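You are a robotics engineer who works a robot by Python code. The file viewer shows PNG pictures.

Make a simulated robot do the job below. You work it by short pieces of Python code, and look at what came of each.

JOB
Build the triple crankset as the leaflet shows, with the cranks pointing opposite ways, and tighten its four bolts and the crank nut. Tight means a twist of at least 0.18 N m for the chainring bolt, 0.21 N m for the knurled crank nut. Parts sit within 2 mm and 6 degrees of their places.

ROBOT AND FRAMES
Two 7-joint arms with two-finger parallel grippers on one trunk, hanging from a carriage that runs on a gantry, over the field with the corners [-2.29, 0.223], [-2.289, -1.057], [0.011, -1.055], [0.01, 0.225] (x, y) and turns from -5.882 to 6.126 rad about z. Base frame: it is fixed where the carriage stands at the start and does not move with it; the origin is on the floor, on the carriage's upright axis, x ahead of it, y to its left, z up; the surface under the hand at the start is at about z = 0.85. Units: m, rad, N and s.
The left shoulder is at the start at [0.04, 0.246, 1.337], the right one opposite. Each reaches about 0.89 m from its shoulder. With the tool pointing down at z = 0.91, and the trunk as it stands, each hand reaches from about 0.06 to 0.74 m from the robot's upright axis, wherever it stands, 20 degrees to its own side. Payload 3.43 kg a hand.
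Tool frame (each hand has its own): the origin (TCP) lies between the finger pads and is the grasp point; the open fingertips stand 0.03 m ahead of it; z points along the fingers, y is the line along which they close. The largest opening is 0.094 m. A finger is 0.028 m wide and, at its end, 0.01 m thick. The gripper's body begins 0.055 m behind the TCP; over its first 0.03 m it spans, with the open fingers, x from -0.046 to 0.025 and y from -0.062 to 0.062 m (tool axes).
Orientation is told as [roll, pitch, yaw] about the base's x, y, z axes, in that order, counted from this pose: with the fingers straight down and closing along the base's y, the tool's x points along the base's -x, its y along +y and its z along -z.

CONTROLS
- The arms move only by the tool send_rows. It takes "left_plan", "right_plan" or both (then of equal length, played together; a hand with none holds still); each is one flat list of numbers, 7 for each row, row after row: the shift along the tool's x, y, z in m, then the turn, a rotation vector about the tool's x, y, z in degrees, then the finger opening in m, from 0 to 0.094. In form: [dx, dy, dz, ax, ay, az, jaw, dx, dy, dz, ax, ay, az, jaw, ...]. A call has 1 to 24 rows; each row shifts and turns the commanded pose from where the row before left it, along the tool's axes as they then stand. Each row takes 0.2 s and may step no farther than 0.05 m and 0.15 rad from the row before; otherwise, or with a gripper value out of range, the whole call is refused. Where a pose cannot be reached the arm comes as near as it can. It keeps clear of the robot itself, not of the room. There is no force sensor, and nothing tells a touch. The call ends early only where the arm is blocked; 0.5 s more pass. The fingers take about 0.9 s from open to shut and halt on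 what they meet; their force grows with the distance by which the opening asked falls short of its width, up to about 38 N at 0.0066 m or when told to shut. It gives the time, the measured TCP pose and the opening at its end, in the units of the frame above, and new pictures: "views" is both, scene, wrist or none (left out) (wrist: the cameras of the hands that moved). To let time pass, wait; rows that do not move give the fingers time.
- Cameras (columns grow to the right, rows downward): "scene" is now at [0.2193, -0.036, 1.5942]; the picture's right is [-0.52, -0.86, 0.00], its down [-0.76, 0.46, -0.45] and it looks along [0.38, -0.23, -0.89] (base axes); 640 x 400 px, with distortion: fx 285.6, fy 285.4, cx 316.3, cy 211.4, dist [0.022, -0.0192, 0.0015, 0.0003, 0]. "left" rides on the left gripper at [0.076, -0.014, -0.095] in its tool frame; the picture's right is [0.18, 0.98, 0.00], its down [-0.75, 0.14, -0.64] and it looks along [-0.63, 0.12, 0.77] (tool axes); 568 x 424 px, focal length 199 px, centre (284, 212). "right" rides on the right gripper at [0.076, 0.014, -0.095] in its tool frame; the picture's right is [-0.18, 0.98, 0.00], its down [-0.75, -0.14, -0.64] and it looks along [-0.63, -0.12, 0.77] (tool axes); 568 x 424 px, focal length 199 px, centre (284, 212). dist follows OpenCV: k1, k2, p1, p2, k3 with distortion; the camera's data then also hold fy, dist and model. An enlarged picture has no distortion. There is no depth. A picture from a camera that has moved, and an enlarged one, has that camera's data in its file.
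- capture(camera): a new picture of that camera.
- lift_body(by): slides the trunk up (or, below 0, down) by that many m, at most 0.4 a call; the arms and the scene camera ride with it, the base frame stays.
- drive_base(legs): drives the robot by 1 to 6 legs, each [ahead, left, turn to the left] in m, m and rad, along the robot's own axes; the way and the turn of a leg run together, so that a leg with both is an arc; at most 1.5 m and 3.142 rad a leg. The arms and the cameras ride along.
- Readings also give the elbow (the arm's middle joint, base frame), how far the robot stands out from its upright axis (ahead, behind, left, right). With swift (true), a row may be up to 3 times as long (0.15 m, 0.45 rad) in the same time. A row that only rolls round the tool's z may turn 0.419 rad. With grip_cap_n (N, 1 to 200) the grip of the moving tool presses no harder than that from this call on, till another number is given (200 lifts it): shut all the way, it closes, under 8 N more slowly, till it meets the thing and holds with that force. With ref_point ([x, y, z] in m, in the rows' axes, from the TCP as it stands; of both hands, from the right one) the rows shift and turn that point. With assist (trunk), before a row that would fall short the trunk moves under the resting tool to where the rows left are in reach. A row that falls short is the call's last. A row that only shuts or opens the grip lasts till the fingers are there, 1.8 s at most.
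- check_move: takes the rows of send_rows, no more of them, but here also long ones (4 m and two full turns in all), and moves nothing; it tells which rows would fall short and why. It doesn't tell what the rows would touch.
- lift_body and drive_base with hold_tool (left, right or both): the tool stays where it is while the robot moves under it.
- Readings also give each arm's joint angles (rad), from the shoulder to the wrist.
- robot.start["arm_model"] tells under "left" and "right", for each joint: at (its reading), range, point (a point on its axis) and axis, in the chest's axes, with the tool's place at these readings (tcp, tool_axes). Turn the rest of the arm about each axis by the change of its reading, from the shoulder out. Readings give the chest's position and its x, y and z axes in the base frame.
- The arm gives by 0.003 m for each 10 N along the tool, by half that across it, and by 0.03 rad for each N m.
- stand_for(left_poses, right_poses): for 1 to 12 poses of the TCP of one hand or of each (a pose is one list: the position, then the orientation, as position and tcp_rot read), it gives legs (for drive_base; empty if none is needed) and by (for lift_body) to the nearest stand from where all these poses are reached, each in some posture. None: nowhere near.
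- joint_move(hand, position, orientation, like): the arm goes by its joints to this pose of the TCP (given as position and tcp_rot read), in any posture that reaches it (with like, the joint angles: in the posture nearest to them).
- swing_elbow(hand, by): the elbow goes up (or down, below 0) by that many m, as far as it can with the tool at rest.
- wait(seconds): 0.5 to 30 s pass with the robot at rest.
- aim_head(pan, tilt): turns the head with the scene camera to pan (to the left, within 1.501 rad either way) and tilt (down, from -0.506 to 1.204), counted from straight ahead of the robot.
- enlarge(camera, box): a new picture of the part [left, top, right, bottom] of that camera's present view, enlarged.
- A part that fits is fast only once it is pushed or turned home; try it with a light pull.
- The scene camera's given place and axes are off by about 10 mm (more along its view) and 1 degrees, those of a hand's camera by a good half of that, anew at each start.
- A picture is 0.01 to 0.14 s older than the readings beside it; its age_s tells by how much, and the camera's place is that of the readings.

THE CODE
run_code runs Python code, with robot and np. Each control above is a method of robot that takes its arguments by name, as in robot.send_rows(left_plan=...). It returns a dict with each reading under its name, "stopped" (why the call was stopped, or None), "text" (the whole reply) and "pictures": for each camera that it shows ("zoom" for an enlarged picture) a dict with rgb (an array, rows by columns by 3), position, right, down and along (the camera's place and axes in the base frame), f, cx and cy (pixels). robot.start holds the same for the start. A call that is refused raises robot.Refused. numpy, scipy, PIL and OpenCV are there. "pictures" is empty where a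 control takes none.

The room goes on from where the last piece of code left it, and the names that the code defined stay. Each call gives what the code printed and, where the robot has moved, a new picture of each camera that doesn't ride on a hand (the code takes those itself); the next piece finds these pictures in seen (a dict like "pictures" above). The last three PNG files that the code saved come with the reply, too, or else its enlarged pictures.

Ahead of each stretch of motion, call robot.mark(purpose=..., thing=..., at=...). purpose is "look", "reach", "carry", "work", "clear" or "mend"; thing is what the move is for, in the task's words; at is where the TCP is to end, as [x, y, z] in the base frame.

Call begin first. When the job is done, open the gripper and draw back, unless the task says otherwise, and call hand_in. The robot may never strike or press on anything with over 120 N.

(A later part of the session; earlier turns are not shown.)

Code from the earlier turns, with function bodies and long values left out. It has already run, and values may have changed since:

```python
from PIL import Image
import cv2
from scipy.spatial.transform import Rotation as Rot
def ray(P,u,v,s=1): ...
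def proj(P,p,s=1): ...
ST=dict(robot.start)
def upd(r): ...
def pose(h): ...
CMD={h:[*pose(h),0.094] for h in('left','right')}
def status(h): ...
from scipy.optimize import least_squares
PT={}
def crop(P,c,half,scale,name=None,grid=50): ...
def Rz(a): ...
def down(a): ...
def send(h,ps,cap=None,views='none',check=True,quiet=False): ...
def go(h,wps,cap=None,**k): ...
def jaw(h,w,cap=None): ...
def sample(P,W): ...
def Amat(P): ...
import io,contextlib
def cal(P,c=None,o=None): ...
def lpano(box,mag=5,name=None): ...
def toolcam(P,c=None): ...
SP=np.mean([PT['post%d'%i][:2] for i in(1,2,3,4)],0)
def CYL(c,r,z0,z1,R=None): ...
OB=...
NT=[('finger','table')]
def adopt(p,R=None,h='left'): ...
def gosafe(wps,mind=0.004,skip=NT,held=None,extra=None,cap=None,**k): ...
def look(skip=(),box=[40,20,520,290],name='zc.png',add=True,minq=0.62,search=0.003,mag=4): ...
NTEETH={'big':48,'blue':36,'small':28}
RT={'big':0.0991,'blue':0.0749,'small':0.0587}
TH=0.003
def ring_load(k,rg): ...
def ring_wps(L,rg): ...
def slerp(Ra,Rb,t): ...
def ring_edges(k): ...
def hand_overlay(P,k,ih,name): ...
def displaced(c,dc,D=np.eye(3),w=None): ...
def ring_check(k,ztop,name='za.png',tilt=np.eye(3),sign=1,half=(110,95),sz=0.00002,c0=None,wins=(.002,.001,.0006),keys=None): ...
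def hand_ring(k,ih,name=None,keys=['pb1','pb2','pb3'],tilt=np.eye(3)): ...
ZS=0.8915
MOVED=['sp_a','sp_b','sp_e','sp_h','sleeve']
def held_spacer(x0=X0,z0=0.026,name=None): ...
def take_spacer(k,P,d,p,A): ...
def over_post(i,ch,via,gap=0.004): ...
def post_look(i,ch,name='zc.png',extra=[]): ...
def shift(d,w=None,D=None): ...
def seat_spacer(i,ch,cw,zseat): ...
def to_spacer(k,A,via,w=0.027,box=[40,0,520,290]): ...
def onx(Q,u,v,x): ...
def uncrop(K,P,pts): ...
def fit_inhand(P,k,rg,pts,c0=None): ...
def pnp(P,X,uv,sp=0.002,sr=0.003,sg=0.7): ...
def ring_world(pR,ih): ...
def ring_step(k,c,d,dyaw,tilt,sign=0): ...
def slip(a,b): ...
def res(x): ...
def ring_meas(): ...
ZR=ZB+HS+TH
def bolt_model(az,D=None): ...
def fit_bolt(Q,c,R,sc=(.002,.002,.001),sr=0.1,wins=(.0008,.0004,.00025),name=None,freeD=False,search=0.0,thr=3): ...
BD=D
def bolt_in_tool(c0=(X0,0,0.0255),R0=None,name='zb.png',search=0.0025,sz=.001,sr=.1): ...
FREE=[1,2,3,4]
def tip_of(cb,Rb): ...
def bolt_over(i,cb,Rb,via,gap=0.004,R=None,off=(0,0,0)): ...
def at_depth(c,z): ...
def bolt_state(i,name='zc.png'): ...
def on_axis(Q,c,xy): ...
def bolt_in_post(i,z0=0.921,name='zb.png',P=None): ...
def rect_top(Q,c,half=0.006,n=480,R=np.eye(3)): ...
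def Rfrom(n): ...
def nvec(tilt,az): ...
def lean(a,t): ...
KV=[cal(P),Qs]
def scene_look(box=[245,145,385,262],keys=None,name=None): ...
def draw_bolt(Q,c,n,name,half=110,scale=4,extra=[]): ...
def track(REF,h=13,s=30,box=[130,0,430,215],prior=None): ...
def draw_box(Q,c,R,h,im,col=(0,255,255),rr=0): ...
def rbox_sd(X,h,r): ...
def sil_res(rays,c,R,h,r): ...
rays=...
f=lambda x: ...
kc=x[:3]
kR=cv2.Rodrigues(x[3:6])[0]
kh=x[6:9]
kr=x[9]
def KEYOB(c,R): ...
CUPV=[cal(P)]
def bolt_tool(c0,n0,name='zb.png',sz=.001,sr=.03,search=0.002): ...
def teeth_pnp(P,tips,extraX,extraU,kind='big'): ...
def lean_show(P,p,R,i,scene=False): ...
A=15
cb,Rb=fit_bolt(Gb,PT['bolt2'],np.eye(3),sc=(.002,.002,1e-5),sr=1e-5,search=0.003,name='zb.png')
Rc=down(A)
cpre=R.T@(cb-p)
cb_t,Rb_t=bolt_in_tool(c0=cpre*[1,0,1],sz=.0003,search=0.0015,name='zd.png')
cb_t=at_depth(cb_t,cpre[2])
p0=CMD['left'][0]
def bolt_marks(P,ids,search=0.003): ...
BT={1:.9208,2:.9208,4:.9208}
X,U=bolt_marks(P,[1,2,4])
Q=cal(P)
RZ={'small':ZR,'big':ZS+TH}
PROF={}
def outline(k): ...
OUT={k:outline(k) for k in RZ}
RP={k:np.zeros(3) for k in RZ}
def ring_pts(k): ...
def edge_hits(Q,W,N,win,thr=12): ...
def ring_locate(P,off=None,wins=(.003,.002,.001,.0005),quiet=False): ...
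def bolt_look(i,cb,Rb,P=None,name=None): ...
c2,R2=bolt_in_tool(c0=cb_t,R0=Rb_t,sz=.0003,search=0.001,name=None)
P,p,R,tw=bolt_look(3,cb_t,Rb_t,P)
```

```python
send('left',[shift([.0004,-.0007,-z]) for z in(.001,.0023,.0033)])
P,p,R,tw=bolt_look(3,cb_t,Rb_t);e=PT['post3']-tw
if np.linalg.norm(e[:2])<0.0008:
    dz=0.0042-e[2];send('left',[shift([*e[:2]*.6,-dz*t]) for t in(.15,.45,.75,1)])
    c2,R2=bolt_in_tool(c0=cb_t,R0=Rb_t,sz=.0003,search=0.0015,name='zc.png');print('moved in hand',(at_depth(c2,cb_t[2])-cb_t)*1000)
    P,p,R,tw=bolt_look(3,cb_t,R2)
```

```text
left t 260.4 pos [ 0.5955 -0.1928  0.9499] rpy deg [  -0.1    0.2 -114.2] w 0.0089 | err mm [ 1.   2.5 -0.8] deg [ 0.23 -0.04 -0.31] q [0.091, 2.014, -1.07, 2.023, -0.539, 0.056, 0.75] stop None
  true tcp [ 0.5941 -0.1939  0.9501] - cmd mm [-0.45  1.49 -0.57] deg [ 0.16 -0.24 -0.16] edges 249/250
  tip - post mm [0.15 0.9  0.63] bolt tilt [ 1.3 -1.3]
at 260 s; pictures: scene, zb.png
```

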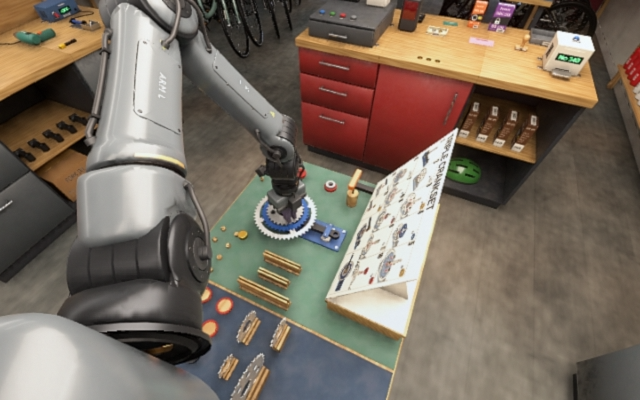

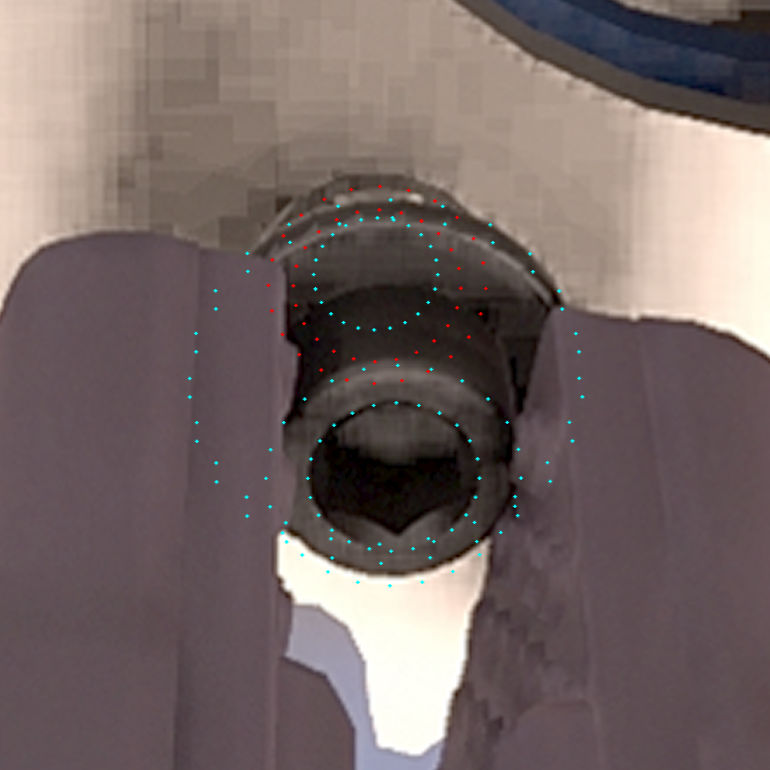

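```python
send('left',[shift([-.0002,-.0007,-z]) for z in(.0004,.0018,.0033,.0046)])
c2,R2=bolt_in_tool(c0=cb_t,R0=Rb_t,sz=.0003,search=0.0015,name='zc.png');print('moved in hand',(at_depth(c2,cb_t[2])-cb_t)*1000)
P,p,R,tw=bolt_look(3,at_depth(c2,cb_t[2]),R2)
```

```text
left t 261.5 pos [ 0.5944 -0.1945  0.9455] rpy deg [  -0.1    0.1 -114.2] w 0.0089 | err mm [ 0.1  1.5 -0.6] deg [ 0.13  0.01 -0.31] q [0.087, 2.0, -1.068, 2.014, -0.541, 0.049, 0.749] stop None
  bolt top [ 0.0079 -0.      0.0245] tilt deg [-2.3  2.8] inliers 62/118 
moved in hand [-0.2188  0.0551  0.    ]
  true tcp [ 0.5939 -0.1946  0.9455] - cmd mm [-0.37  1.4  -0.62] deg [ 0.15 -0.19 -0.16] edges 232/232
  tip - post mm [-0.07  0.46 -4.  ] bolt tilt [ 1.5 -3.4]
at 262 s; pictures: scene, zc.png, zb.png
```

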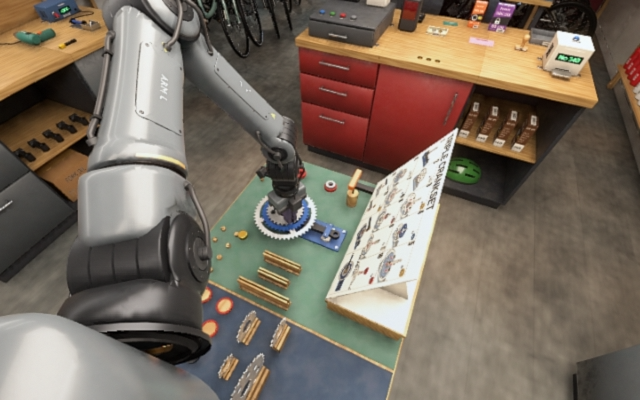

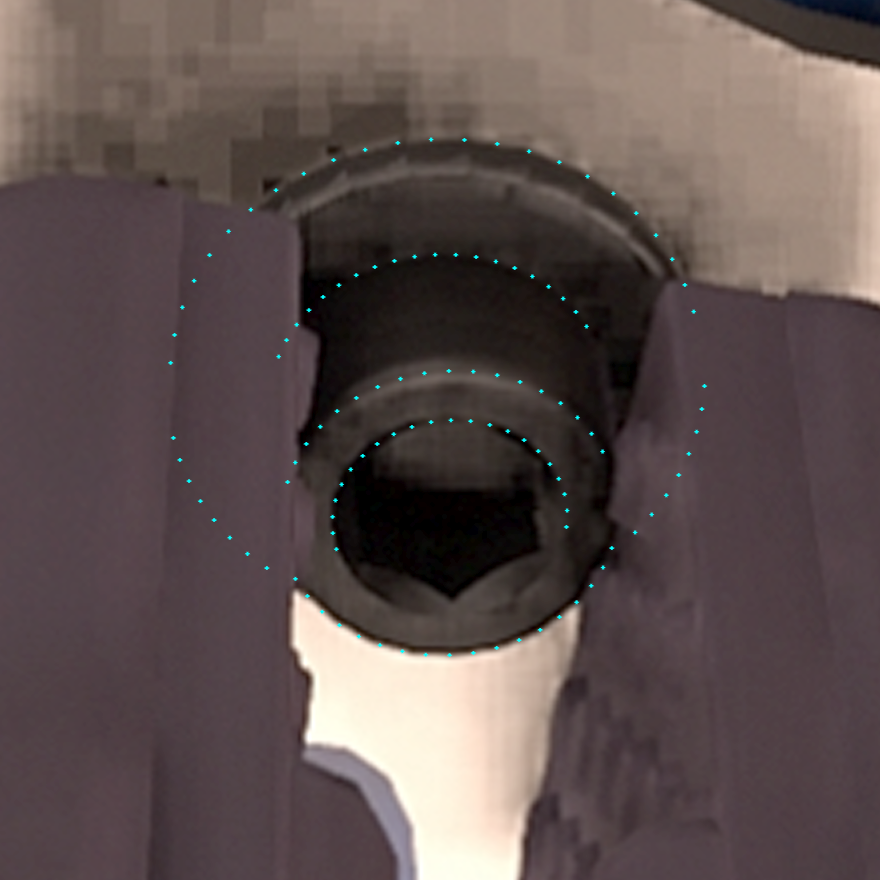

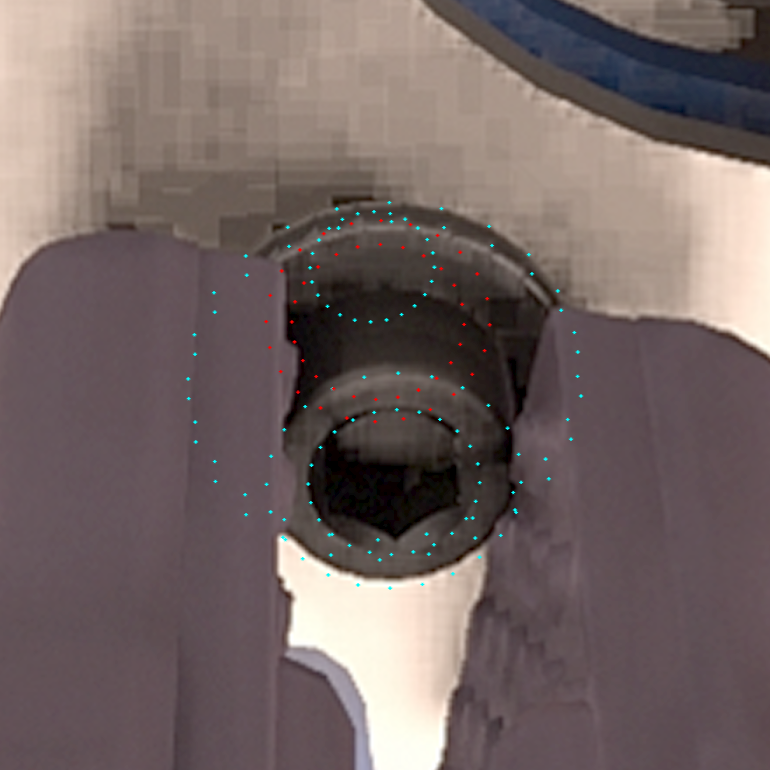

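```python
robot.mark(purpose='clear',thing='chainring bolt',at=[*CMD['left'][0][:2].tolist(),0.99])
jaw('left',0.022);FREE.remove(3);OB['b3']=CYL(PT['post3'],.008,ZR,0.921)
P=lpano([130,0,430,215],6);p,R=ring_locate(P);adopt(p);BV=cal(P)
_,_,c=bolt_in_post(3,P=P,name=None);BT[3]=c[2]
HF,HD=0.00262,0.0036
def hex_pts(th,HF=None,HD=None):
    HF=HF or globals()['HF'];HD=HD or globals()['HD'];X=[];N=[];s=np.linspace(-.85,.85,9)*HF*np.tan(np.pi/6)
    for j in range(6):
        a=th+np.pi/6+j*np.pi/3;n=np.array([np.cos(a),np.sin(a),0]);t=np.array([-n[1],n[0],0]);q=HF*n+s[:,None]*t
        X+=[q-[0,0,1]*(BD[1]-np.linalg.norm(q,axis=1))[:,None],q-[0,0,HD]];N+=[np.tile(n,(9,1))]*2
    return np.vstack(X),np.vstack(N)
def hex_score(Q,c,th,HF=None,HD=None):
    X,N=hex_pts(th,HF,HD);v=Q['position']-c;top=X+v*((-.0006-X[:,2])/v[2])[:,None]
    NS=np.array([[np.cos(th+np.pi/6+j*np.pi/3),np.sin(th+np.pi/6+j*np.pi/3),0] for j in range(6)])
    vis=(X[:,2]>-.002)|((top@NS.T).max(1)<(HF or globals()['HF'])-.0001)
    X,N=X[vis],N[vis];g=np.linalg.norm(sample(Q,(c+X+.00013*N)[None])-sample(Q,(c+X-.00013*N)[None]),axis=-1)[0]
    return np.sqrt(g).mean(),X
def hex_angle(Q,c,name=None,ths=None):
    """azimuth (deg, mod 60) of a corner of the socket"""
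    ths=np.arange(0,60,1.) if ths is None else ths;sc=np.array([hex_score(Q,c,np.radians(t))[0] for t in ths]);th=ths[sc.argmax()]
    pix=np.linalg.norm(c-Q['position'])/Q['f'];K=crop(Q,proj(Q,c),int(.0065/pix),400/(2*int(.0065/pix)));im=np.clip(255*(K['rgb']/np.percentile(K['rgb'][120:280,120:280],98))**.7*.8,0,255).astype(np.uint8)
    for a in (proj(K,c+hex_score(Q,c,np.radians(th))[1])*16).round().astype(int): cv2.circle(im,tuple(a),14,(0,255,255),-1,cv2.LINE_AA,4)
    cv2.putText(im,'%.0f (%.1f/%.1f)'%(th,sc.max(),np.median(sc)),(5,20),0,.6,(255,0,255),2);return th,im[:400,:400]
def survey(Q,ids=(1,2,3,4),name='za.png'):
    T=[];out={}
    for j in ids:
        xy=PT['post%d'%j][:2]
        with contextlib.redirect_stdout(io.StringIO()): c,_=fit_bolt(Q,np.r_[xy,BT[j]],np.eye(3),sc=(.001,.001,1e-5),sr=.01,search=0.0012)
        th,im=hex_angle(Q,c);T.append(cv2.resize(im,(400,400)));v=Q['position']-c;ca=on_axis(Q,c,xy);out[j]=(th,c)
        print('  bolt',j,'hex',th,'off mm',((c[:2]-xy)*1000).round(2),'z on axis %.4f'%ca[2],'view deg %.0f'%np.degrees(np.arccos(v[2]/np.linalg.norm(v))))
    Image.fromarray(np.hstack(T)).save(name);return out
o=survey(BV)
for hf in(.0025,.0026,.0027): print(hf,[[round(max(hex_score(BV,o[j][1],np.radians(o[j][0]+t),hf,hd)[0] for t in(-2,0,2)),1) for hd in(.003,.0033,.0036,.0039,.0042)] for j in(3,4)])
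```

```text
left t 262.3 pos [ 0.5944 -0.1945  0.9455] rpy deg [  -0.1    0.1 -114.2] w 0.0218 | err mm [ 0.1  1.5 -0.6] deg [ 0.13  0.01 -0.31] q [0.087, 1.998, -1.068, 2.014, -0.541, 0.049, 0.749] stop None
  true tcp [ 0.5939 -0.1946  0.9454] - cmd mm [-0.37  1.41 -0.71] deg [ 0.14 -0.2  -0.16] edges 224/225
  bolt top [ 0.5969 -0.187   0.921 ] tilt deg [-0.1 -1.8] inliers 72/118 
  head top z 0.9211 off axis mm [ 0.04 -0.01]
  bolt 1 hex 34.0 off mm [ 0.05 -0.03] z on axis 0.9209 view deg 20
  bolt 2 hex 58.0 off mm [-0.1  -0.04] z on axis 0.9214 view deg 10
  bolt 3 hex 12.0 off mm [ 0.04 -0.01] z on axis 0.9211 view deg 31
  bolt 4 hex 22.0 off mm [0.02 0.05] z on axis 0.9207 view deg 34
0.0025 [[np.float32(3.3), np.float32(3.3), np.float32(3.3), np.float32(3.4), np.float32(3.4)], [np.float32(5.5), np.float32(5.7), np.float32(5.6), np.float32(5.6), np.float32(5.8)]]
0.0026 [[np.float32(3.2), np.float32(3.2), np.float32(3.2), np.float32(3.3), np.float32(3.3)], [np.float32(5.8), np.float32(6.1), np.float32(6.2), np.float32(6.0), np.float32(6.1)]]
0.0027 [[np.float32(3.0), np.float32(3.0), np.float32(3.1), np.float32(3.0), np.float32(3.1)], [np.float32(4.5), np.float32(4.7), np.float32(5.0), np.float32(5.0), np.float32(4.8)]]
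at 262 s; pictures: scene, za.png
```

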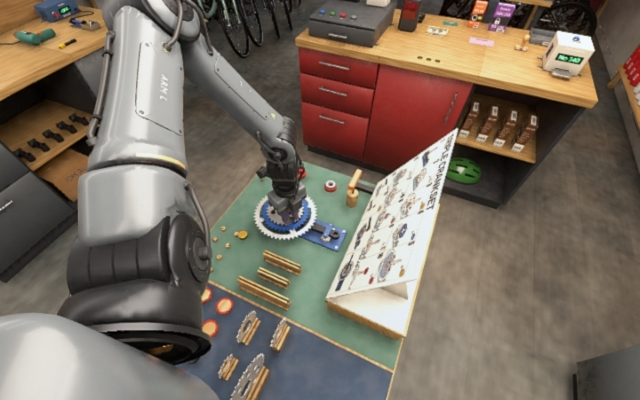

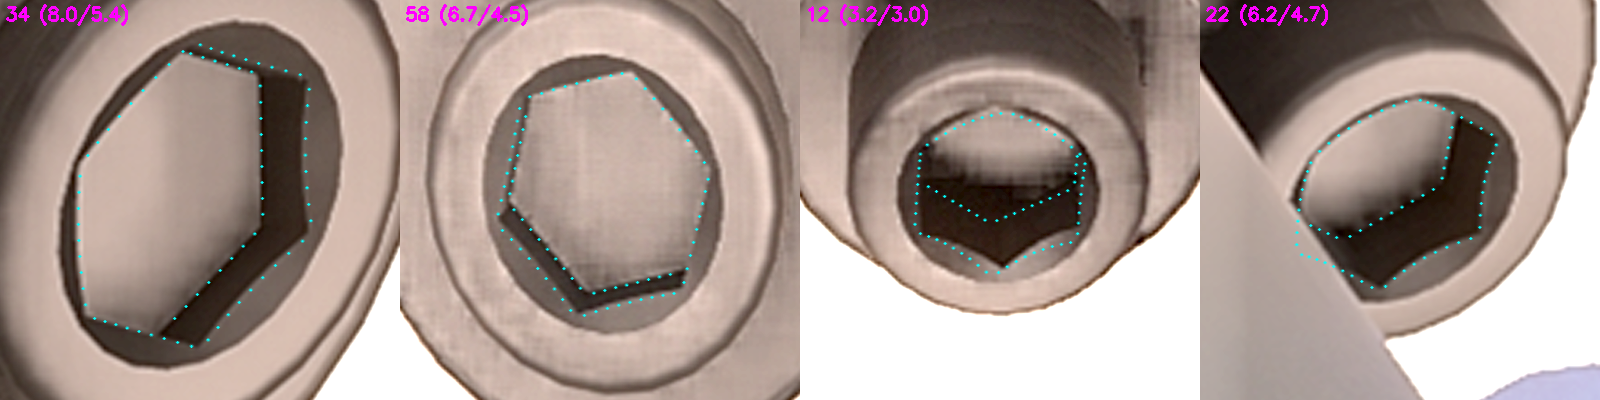

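```python
HF=0.00258;HEX={1:34.,2:58.,3:13.,4:22.};BT={j:.9209 for j in(1,2,3,4)}
p0,Rc,_=CMD['left'];KZ=0.013;pk=kc+[0,0,KZ]
robot.mark(purpose='reach',thing='hex key',at=pk.tolist())
gosafe([(np.r_[p0[:2],0.99],Rc,.022),([0.625,-0.235,1.02],down(52),.026),([0.74,-0.305,1.04],down(10),.034),(pk+[0,0,.052],down(0),.034),(pk+[0,0,.036],down(0),.034)],blend=0.018,skip=NT+[('finger','b3'),('finger','smallseat'),('finger','post3')])
P,d,p,R=look(box=[40,0,520,290],skip=MOVED,add=False,minq=0.7,search=0.004);Qk=cal(P)
K1=crop(Qk,proj(Qk,kc+[.015,0,-.02]),(200,260),2.2);Image.fromarray(draw_box(K1,kc,kR,kh,K1['rgb'].copy())).save('zb.png')
```

```text
clearance mm: body/spindle 9.2@0, body/thread 13.7@1, finger/key 14.1@25, finger/hub 17.5@0
left t 265.4 pos [ 0.7807 -0.3261  1.0179] rpy deg [  0.1   0.3 179.8] w 0.0341 | err mm [ 1.5 -1.2  0.6] deg [-0.12 -0.29 -0.21] q [-0.775, 2.164, -0.134, 1.375, -0.627, 0.569, -0.291] stop None
hole [2.2 0.5] [6.82] q0.94 | cupA [3.2 0.2] [ 9.15 16.54] q0.89 | cupB [3.1 0.4] [8.65] q0.98 | crhole [3.  0.2] [6.98] q1.00 | 
  true tcp [ 0.7795 -0.3256  1.018 ] - cmd mm [ 0.3  -0.73  0.7 ] deg [-0.02 -0.22 -0.17] n 4
at 265 s; pictures: scene, zc.png, za.png, zb.png
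```

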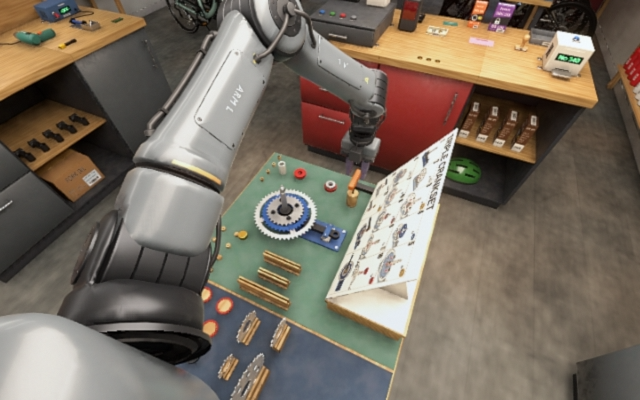

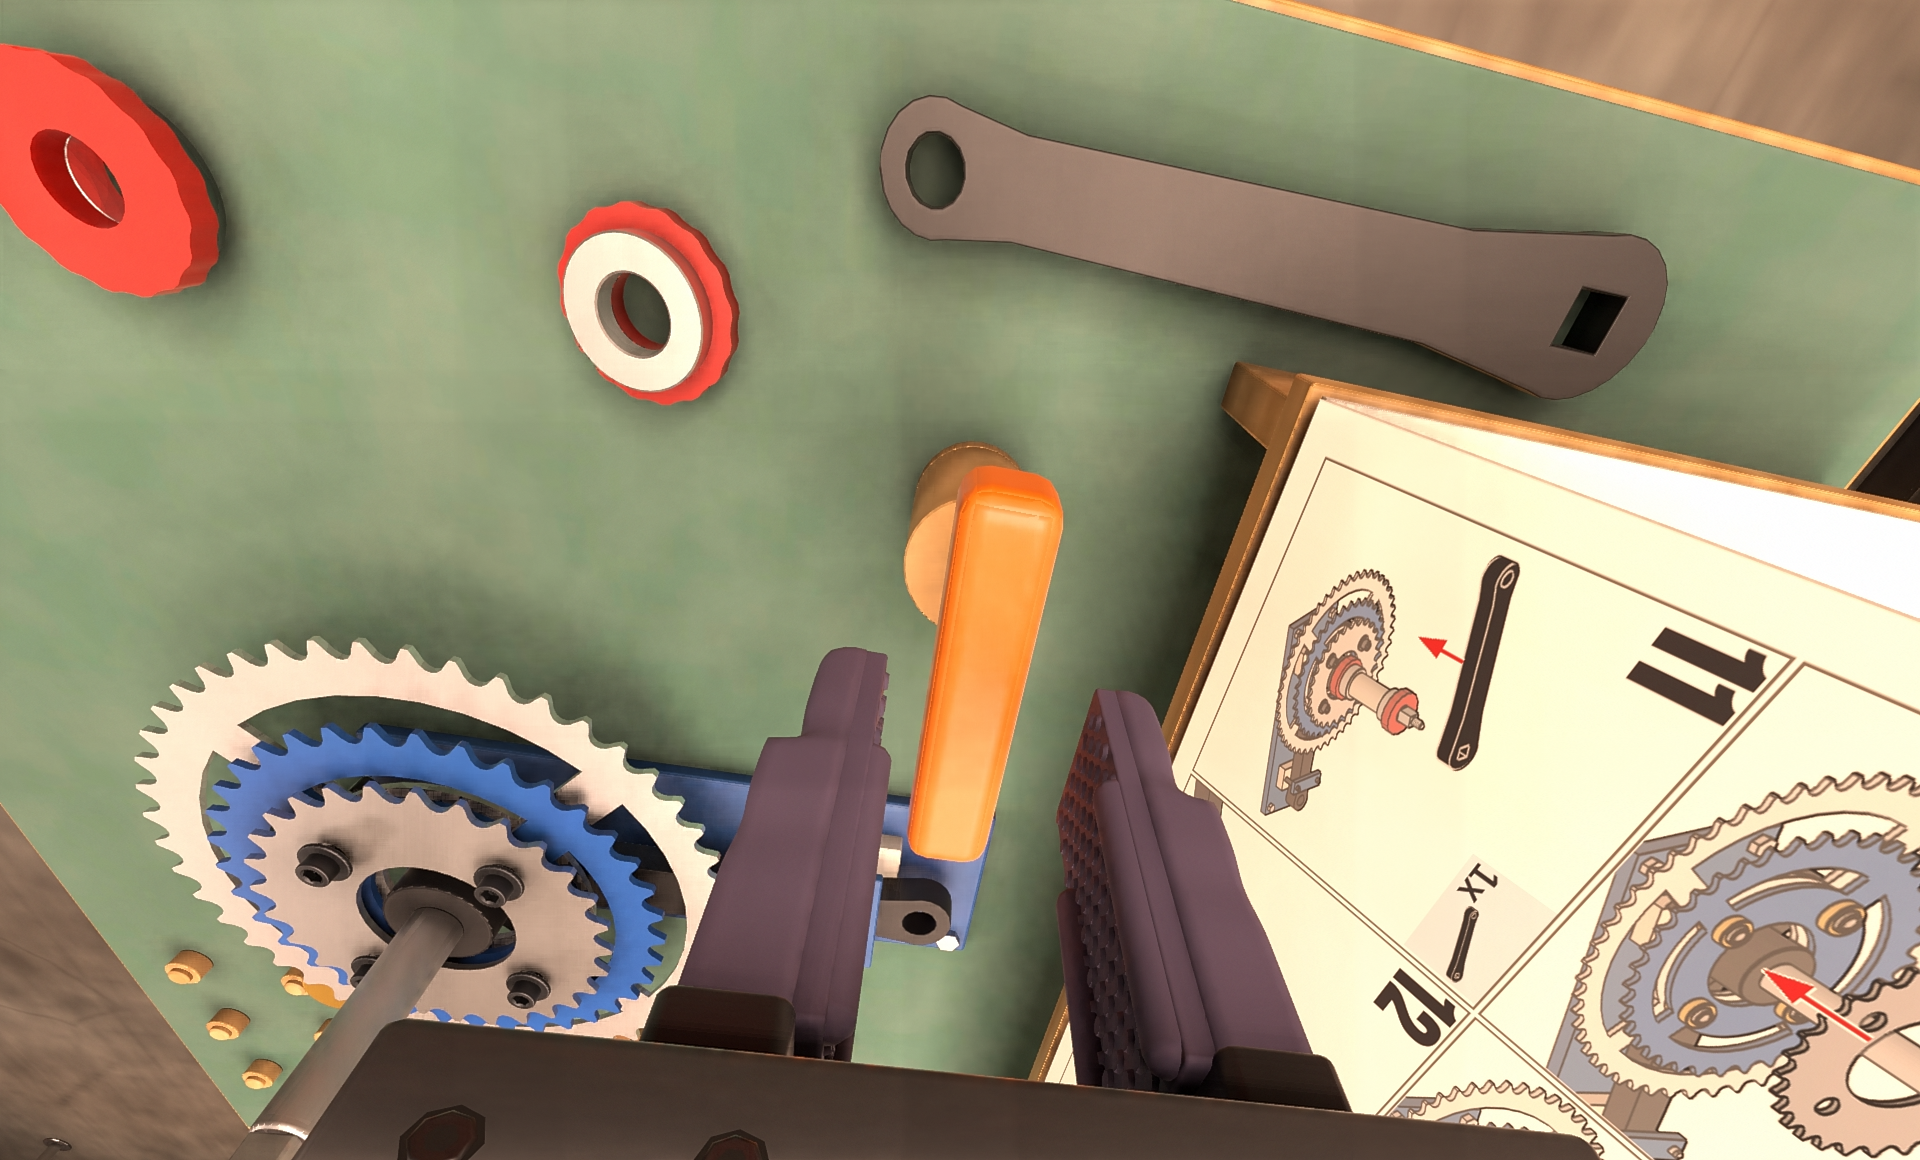

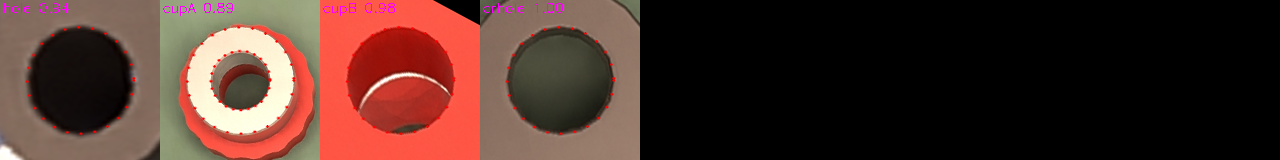

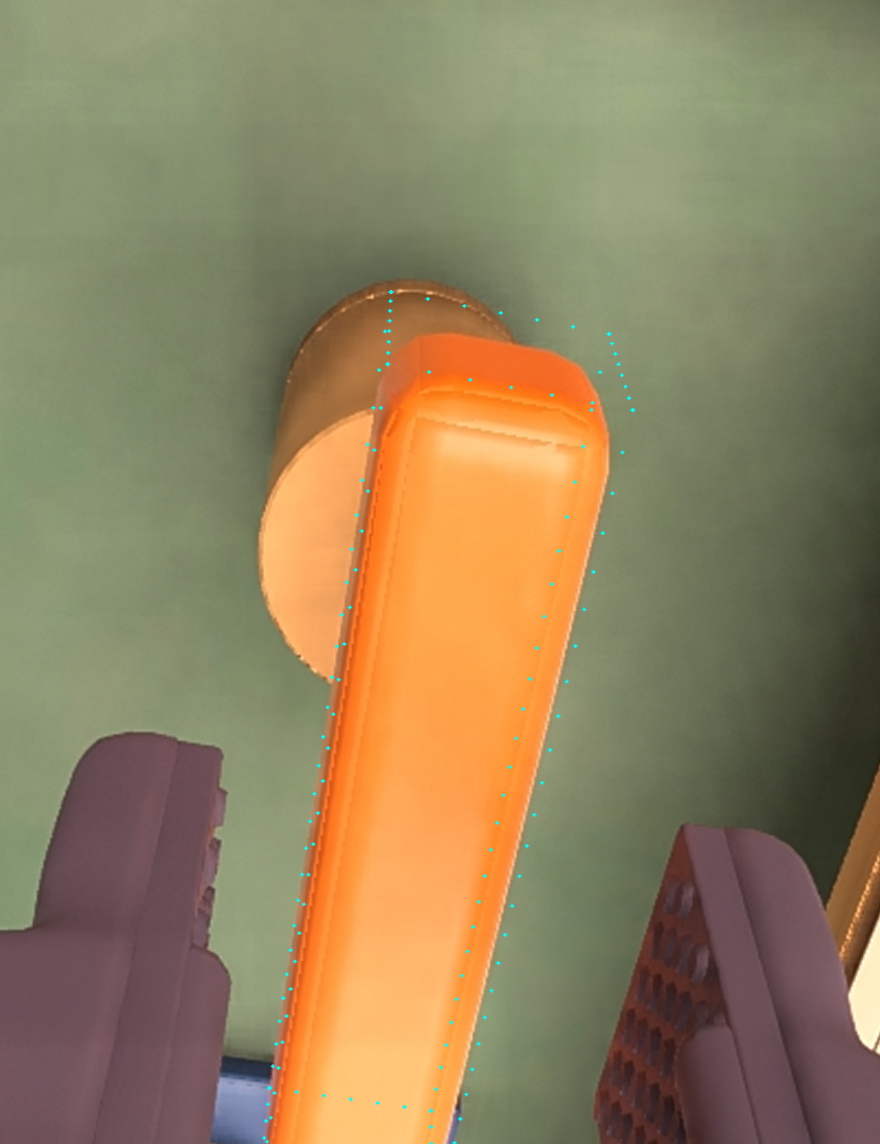

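```python
CRV=[Qk]
def shaft_strip(Q,xy,z0,z1,half=0.008,s=25000):
    v=Q['position'][:2]-xy;v/=np.linalg.norm(v);t=np.array([-v[1],v[0],0]);u=np.arange(-half,half,1/s);z=np.arange(z1,z0,-2.5/s)
    im=sample(Q,np.r_[xy,0]+u[None,:,None]*t+z[:,None,None]*np.array([0,0,1.]));im=np.clip(255*(np.clip(im,0,255)/160)**.6,0,255).astype(np.uint8);im[::8,len(u)//2]=(0,255,255)
    cv2.putText(im,'az %.0f'%np.degrees(np.arctan2(v[1],v[0])),(5,20),0,.6,(255,0,255),2);return im
S,Qs=scene_look()
Image.fromarray(np.hstack([shaft_strip(Q_,PT['keyh'][:2],.9,.965) for Q_ in(KV[0],CUPV[0],CUPV[1],Qs)])).save('za.png')
rays2=rays+[ray(K1,*u)[:2] for u in[(272,1110),(331,680),(374,410),(385,368),(415,337),(470,335),(550,351),(590,378),(609,450),(530,790),(452,1130)]]+[ray(Qk,*u)[:2] for u in[(909,845),(925,857),(960,862),(981,853)]]
f=lambda x:np.r_[sil_res(rays2,x[:3],cv2.Rodrigues(x[3:6])[0],x[6:9],x[9])/.0002,x[3:5]/.015,(x[9]-.003)/.001]
s=least_squares(f,np.r_[kc,0,0,0,kh,kr],x_scale=.001,loss='soft_l1');x=s.x;print(x.round(4),np.degrees(x[3:6]).round(1),s.fun.round(1),PT['keyh'])
```

```text
scene off [ 0.4  1.3  0.4 -0.   0.4  0.4]
  marks {'pb3': 0.2, 'pb4': 0.0, 'hole': 0.3, 'spin': 0.2, 't1': 0.1, 't2': 0.2, 't3': 0.1, 't4': 0.1, 'keyh': 0.2, 'cupA': 0.0, 'cupB': 0.0}
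[ 0.7789 -0.3249  0.9685 -0.004  -0.0014  0.0011  0.0399  0.0089  0.0102  0.0052] [-0.2 -0.1  0.1] [ 0.8  0.5  0.2 -0.8  0.1  1.5 -0.5 -0.2  0.9 -1.2 -0.7 -1.  -0.5 -1.4  1.7 -0.5  0.2  1.6  0.7  0.8  1.   0.4 -0.7 -1.1  0.7 -0.1 -1.8  0.9  0.2
 -0.3 -0.4 -0.5 -0.8  0.4 -0.  -0.5  1.4  0.2 -0.   0.3 -0.8 -0.3 -0.1  2.2] [ 0.7786 -0.3249  0.9059]
at 265 s; pictures: za.png
```

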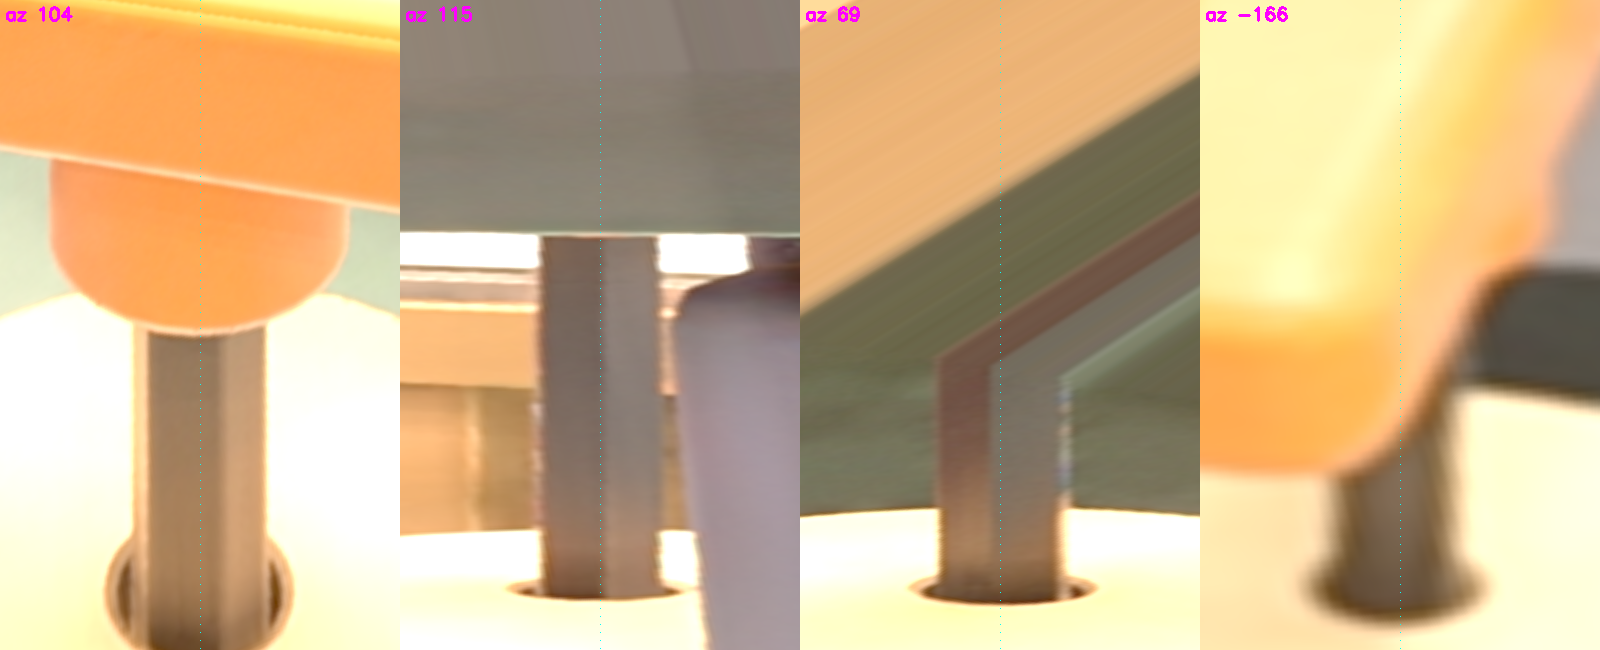

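```python
kc=np.array([0.7787,-0.3249,0.9685]);kh=x[6:9];kr=x[9];OB['key']=KEYOB(kc,np.eye(3));pk=kc+[0,0,KZ];adopt(p)
gosafe([(pk,down(0),.03)],vend=0.004,skip=NT+[('finger','key')])
P,d,p,R=look(box=[40,0,520,290],skip=MOVED,add=False,minq=0.7,search=0.004,name=None);print('handle in tool',R.T@(kc-p),np.degrees(R.T@[0,0,1.])[:2])
def orange(im):
    im=im.astype(np.float32);return (im[...,0]-im[...,2])/(im.sum(-1)+30)
def handle_outline(Q,c,R,n=72):
    """silhouette points of the rounded handle (3-D), with outward normals"""
    o=R.T@(Q['position']-c);core=kh-kr;V=np.array([[i,j,k] for i in(-1,1) for j in(-1,1) for k in(-1,1)])*core
    v=-o/np.linalg.norm(o);a=np.cross(v,[0,1.,0]);a/=np.linalg.norm(a);b=np.cross(v,a);uv=np.stack([(V-o)@a,(V-o)@b],1)/((V-o)@v)[:,None]
    H=cv2.convexHull(uv.astype(np.float32),returnPoints=False).ravel();X=[];N=[]
    for i,j in zip(H,np.roll(H,-1)):
        e=V[j]-V[i];m=max(2,int(np.linalg.norm(e)/.002))
        for t in np.linspace(.1,.9,m):
            q=V[i]+t*e;w=q-o;w-=e*(w@e)/(e@e);nn=np.cross(e,w);nn/=np.linalg.norm(nn);nn*=np.sign(nn@q);s_=kr/np.linalg.norm(w);nn=nn*np.sqrt(1-s_*s_)-s_*w/np.linalg.norm(w)
            X.append(q+kr*nn);N.append(nn)
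    return np.array(X)@R.T+c,np.array(N)@R.T
G=lpano([232,60,340,260],6);Qt=toolcam(G);im=Qt['rgb'].copy();X,N=handle_outline(Qt,R.T@(kc-p),R.T)
for a in (proj(Qt,X)*16).round().astype(int): cv2.circle(im,tuple(a),20,(0,255,255),-1,cv2.LINE_AA,4)
Image.fromarray(im).save('zb.png')
```

```text
clearance mm: finger/easel 43.2@7, finger/board 45.3@7, finger/holder 45.5@7, bump/key 57.8@7
left t 266.5 pos [ 0.7811 -0.3239  0.9818] rpy deg [  0.1   0.3 179.8] w 0.0308 | err mm [2.4 1.  0.3] deg [-0.12 -0.34 -0.21] q [-0.897, 2.143, -0.075, 1.342, -0.569, 0.536, -0.271] stop None
hole [2.  0.1] [6.87] q0.98 | cupA [3. 0.] [ 9.22 16.51] q0.97 | crhole [ 2.8 -0.1] [7.] q1.00 | 
  true tcp [ 0.7779 -0.3246  0.9817] - cmd mm [-0.78  0.29  0.2 ] deg [-0.01 -0.34 -0.13] n 3
handle in tool [0.0007 0.0003 0.0132] [0.3446 0.0138]
at 267 s; pictures: scene, za.png, zb.png
```

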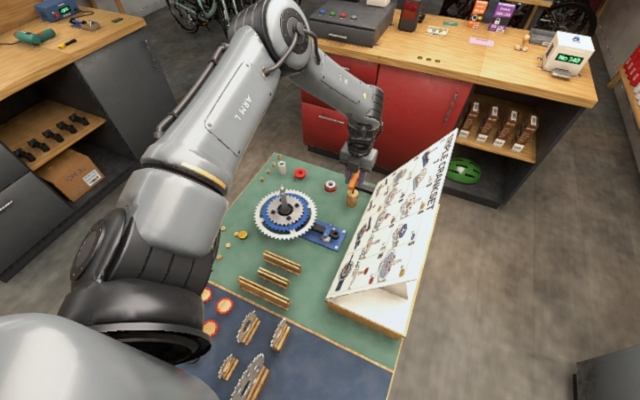

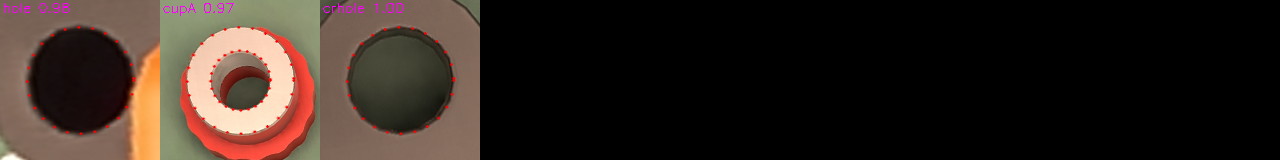

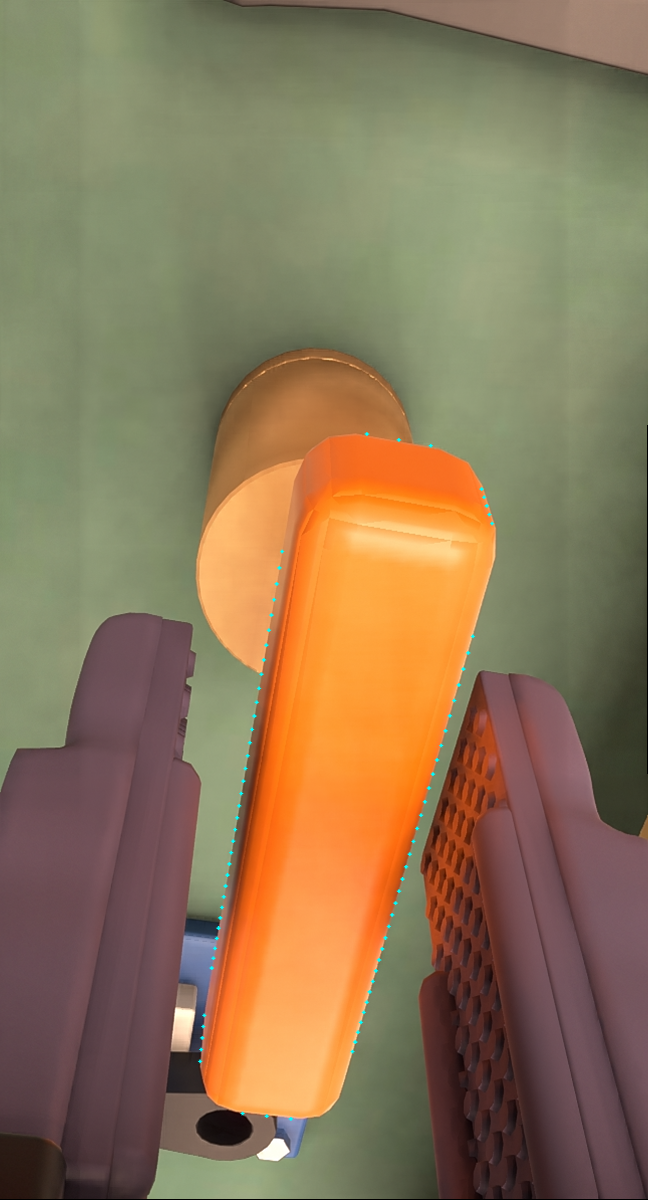

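```python
KH0=(R.T@(kc-p),R.T.copy());HP0=Qt
jaw('left',0.0,cap=200);G=lpano([232,60,340,260],6);HP1=toolcam(G)
P,d,p,R=look(box=[40,0,520,290],skip=MOVED,add=False,minq=0.7,search=0.004,name=None);adopt(p);KEYHOME=(p.copy(),R.copy())
OB.pop('key');p0=CMD['left'][0]
robot.mark(purpose='carry',thing='hex key',at=[*PT['post4'][:2].tolist(),1.05])
go('left',[(p0+[0,0,.072],down(0),0),(p0+[-.03,.03,.088],down(15),0)],blend=0.008,v=0.03)
G=lpano([232,60,340,260],6);HP2=toolcam(G);Image.fromarray(np.hstack([HP1['rgb'],HP2['rgb']])).save('zb.png')
P,d,p,R=look(box=[40,0,520,290],skip=MOVED,add=False,minq=0.7,search=0.004,name=None)
S,Qs=scene_look(box=[245,120,385,262],name='zc.png');Ks=crop(Qs,proj(Qs,p-[0,0,.08]),(70,130),4,'za.png')
for L_ in(.1,.11,.12,.13): print(L_,proj(Ks,p+R@[0,0,KZ+L_]))
```

```text
left t 267.3 pos [ 0.7812 -0.3239  0.9823] rpy deg [  0.1   0.3 179.8] w 0.0169 | err mm [2.5 1.  0.8] deg [-0.12 -0.34 -0.21] q [-0.895, 2.143, -0.075, 1.344, -0.571, 0.536, -0.271] stop None
cupA [3.1 0.1] [ 9.23 16.52] q0.92 | crhole [ 2.9 -0. ] [7.01] q1.00 | 
  true tcp [ 0.7781 -0.3247  0.9825] - cmd mm [-0.59  0.2   1.05] deg [-0.03 -0.32 -0.13] n 2
left t 269.1 pos [ 0.7489 -0.293   1.0678] rpy deg [   0.1    0.2 -165. ] w 0.0172 | err mm [ 0.8  1.7 -2.7] deg [ 0.   -0.24 -0.01] q [-0.396, 2.14, -0.337, 1.569, -0.773, 0.518, -0.105] stop None
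spin [2.1 0.1] [2.94] q0.80 | cupA [1.8 0.4] [ 9.03 16.51] q1.00 | crhole [1.5 0.7] [6.97] q1.00 | keyh [1.7 0.8] [17.9] q0.95 | 
  true tcp [ 0.7469 -0.2942  1.0683] - cmd mm [-1.23  0.53 -2.28] deg [ 0.01 -0.19 -0.13] n 4
  scene off [0.4 1.1 0.5 0.2 0.3 0.3]
  marks {'pb3': 0.1, 'pb4': 0.1, 'hole': 0.3, 'spin': 0.2, 't1': 0.1, 't2': 0.2, 't3': 0.1, 't4': 0.0, 'keyh': 0.2, 'crhole': 0.1, 'cupA': 0.1, 'cupB': 0.1}
0.1 [262.9242 696.1323]
0.11 [257.691  747.9616]
0.12 [252.5515 798.8639]
0.13 [247.5031 848.8639]
at 269 s; pictures: scene, zb.png, zc.png, za.png
```

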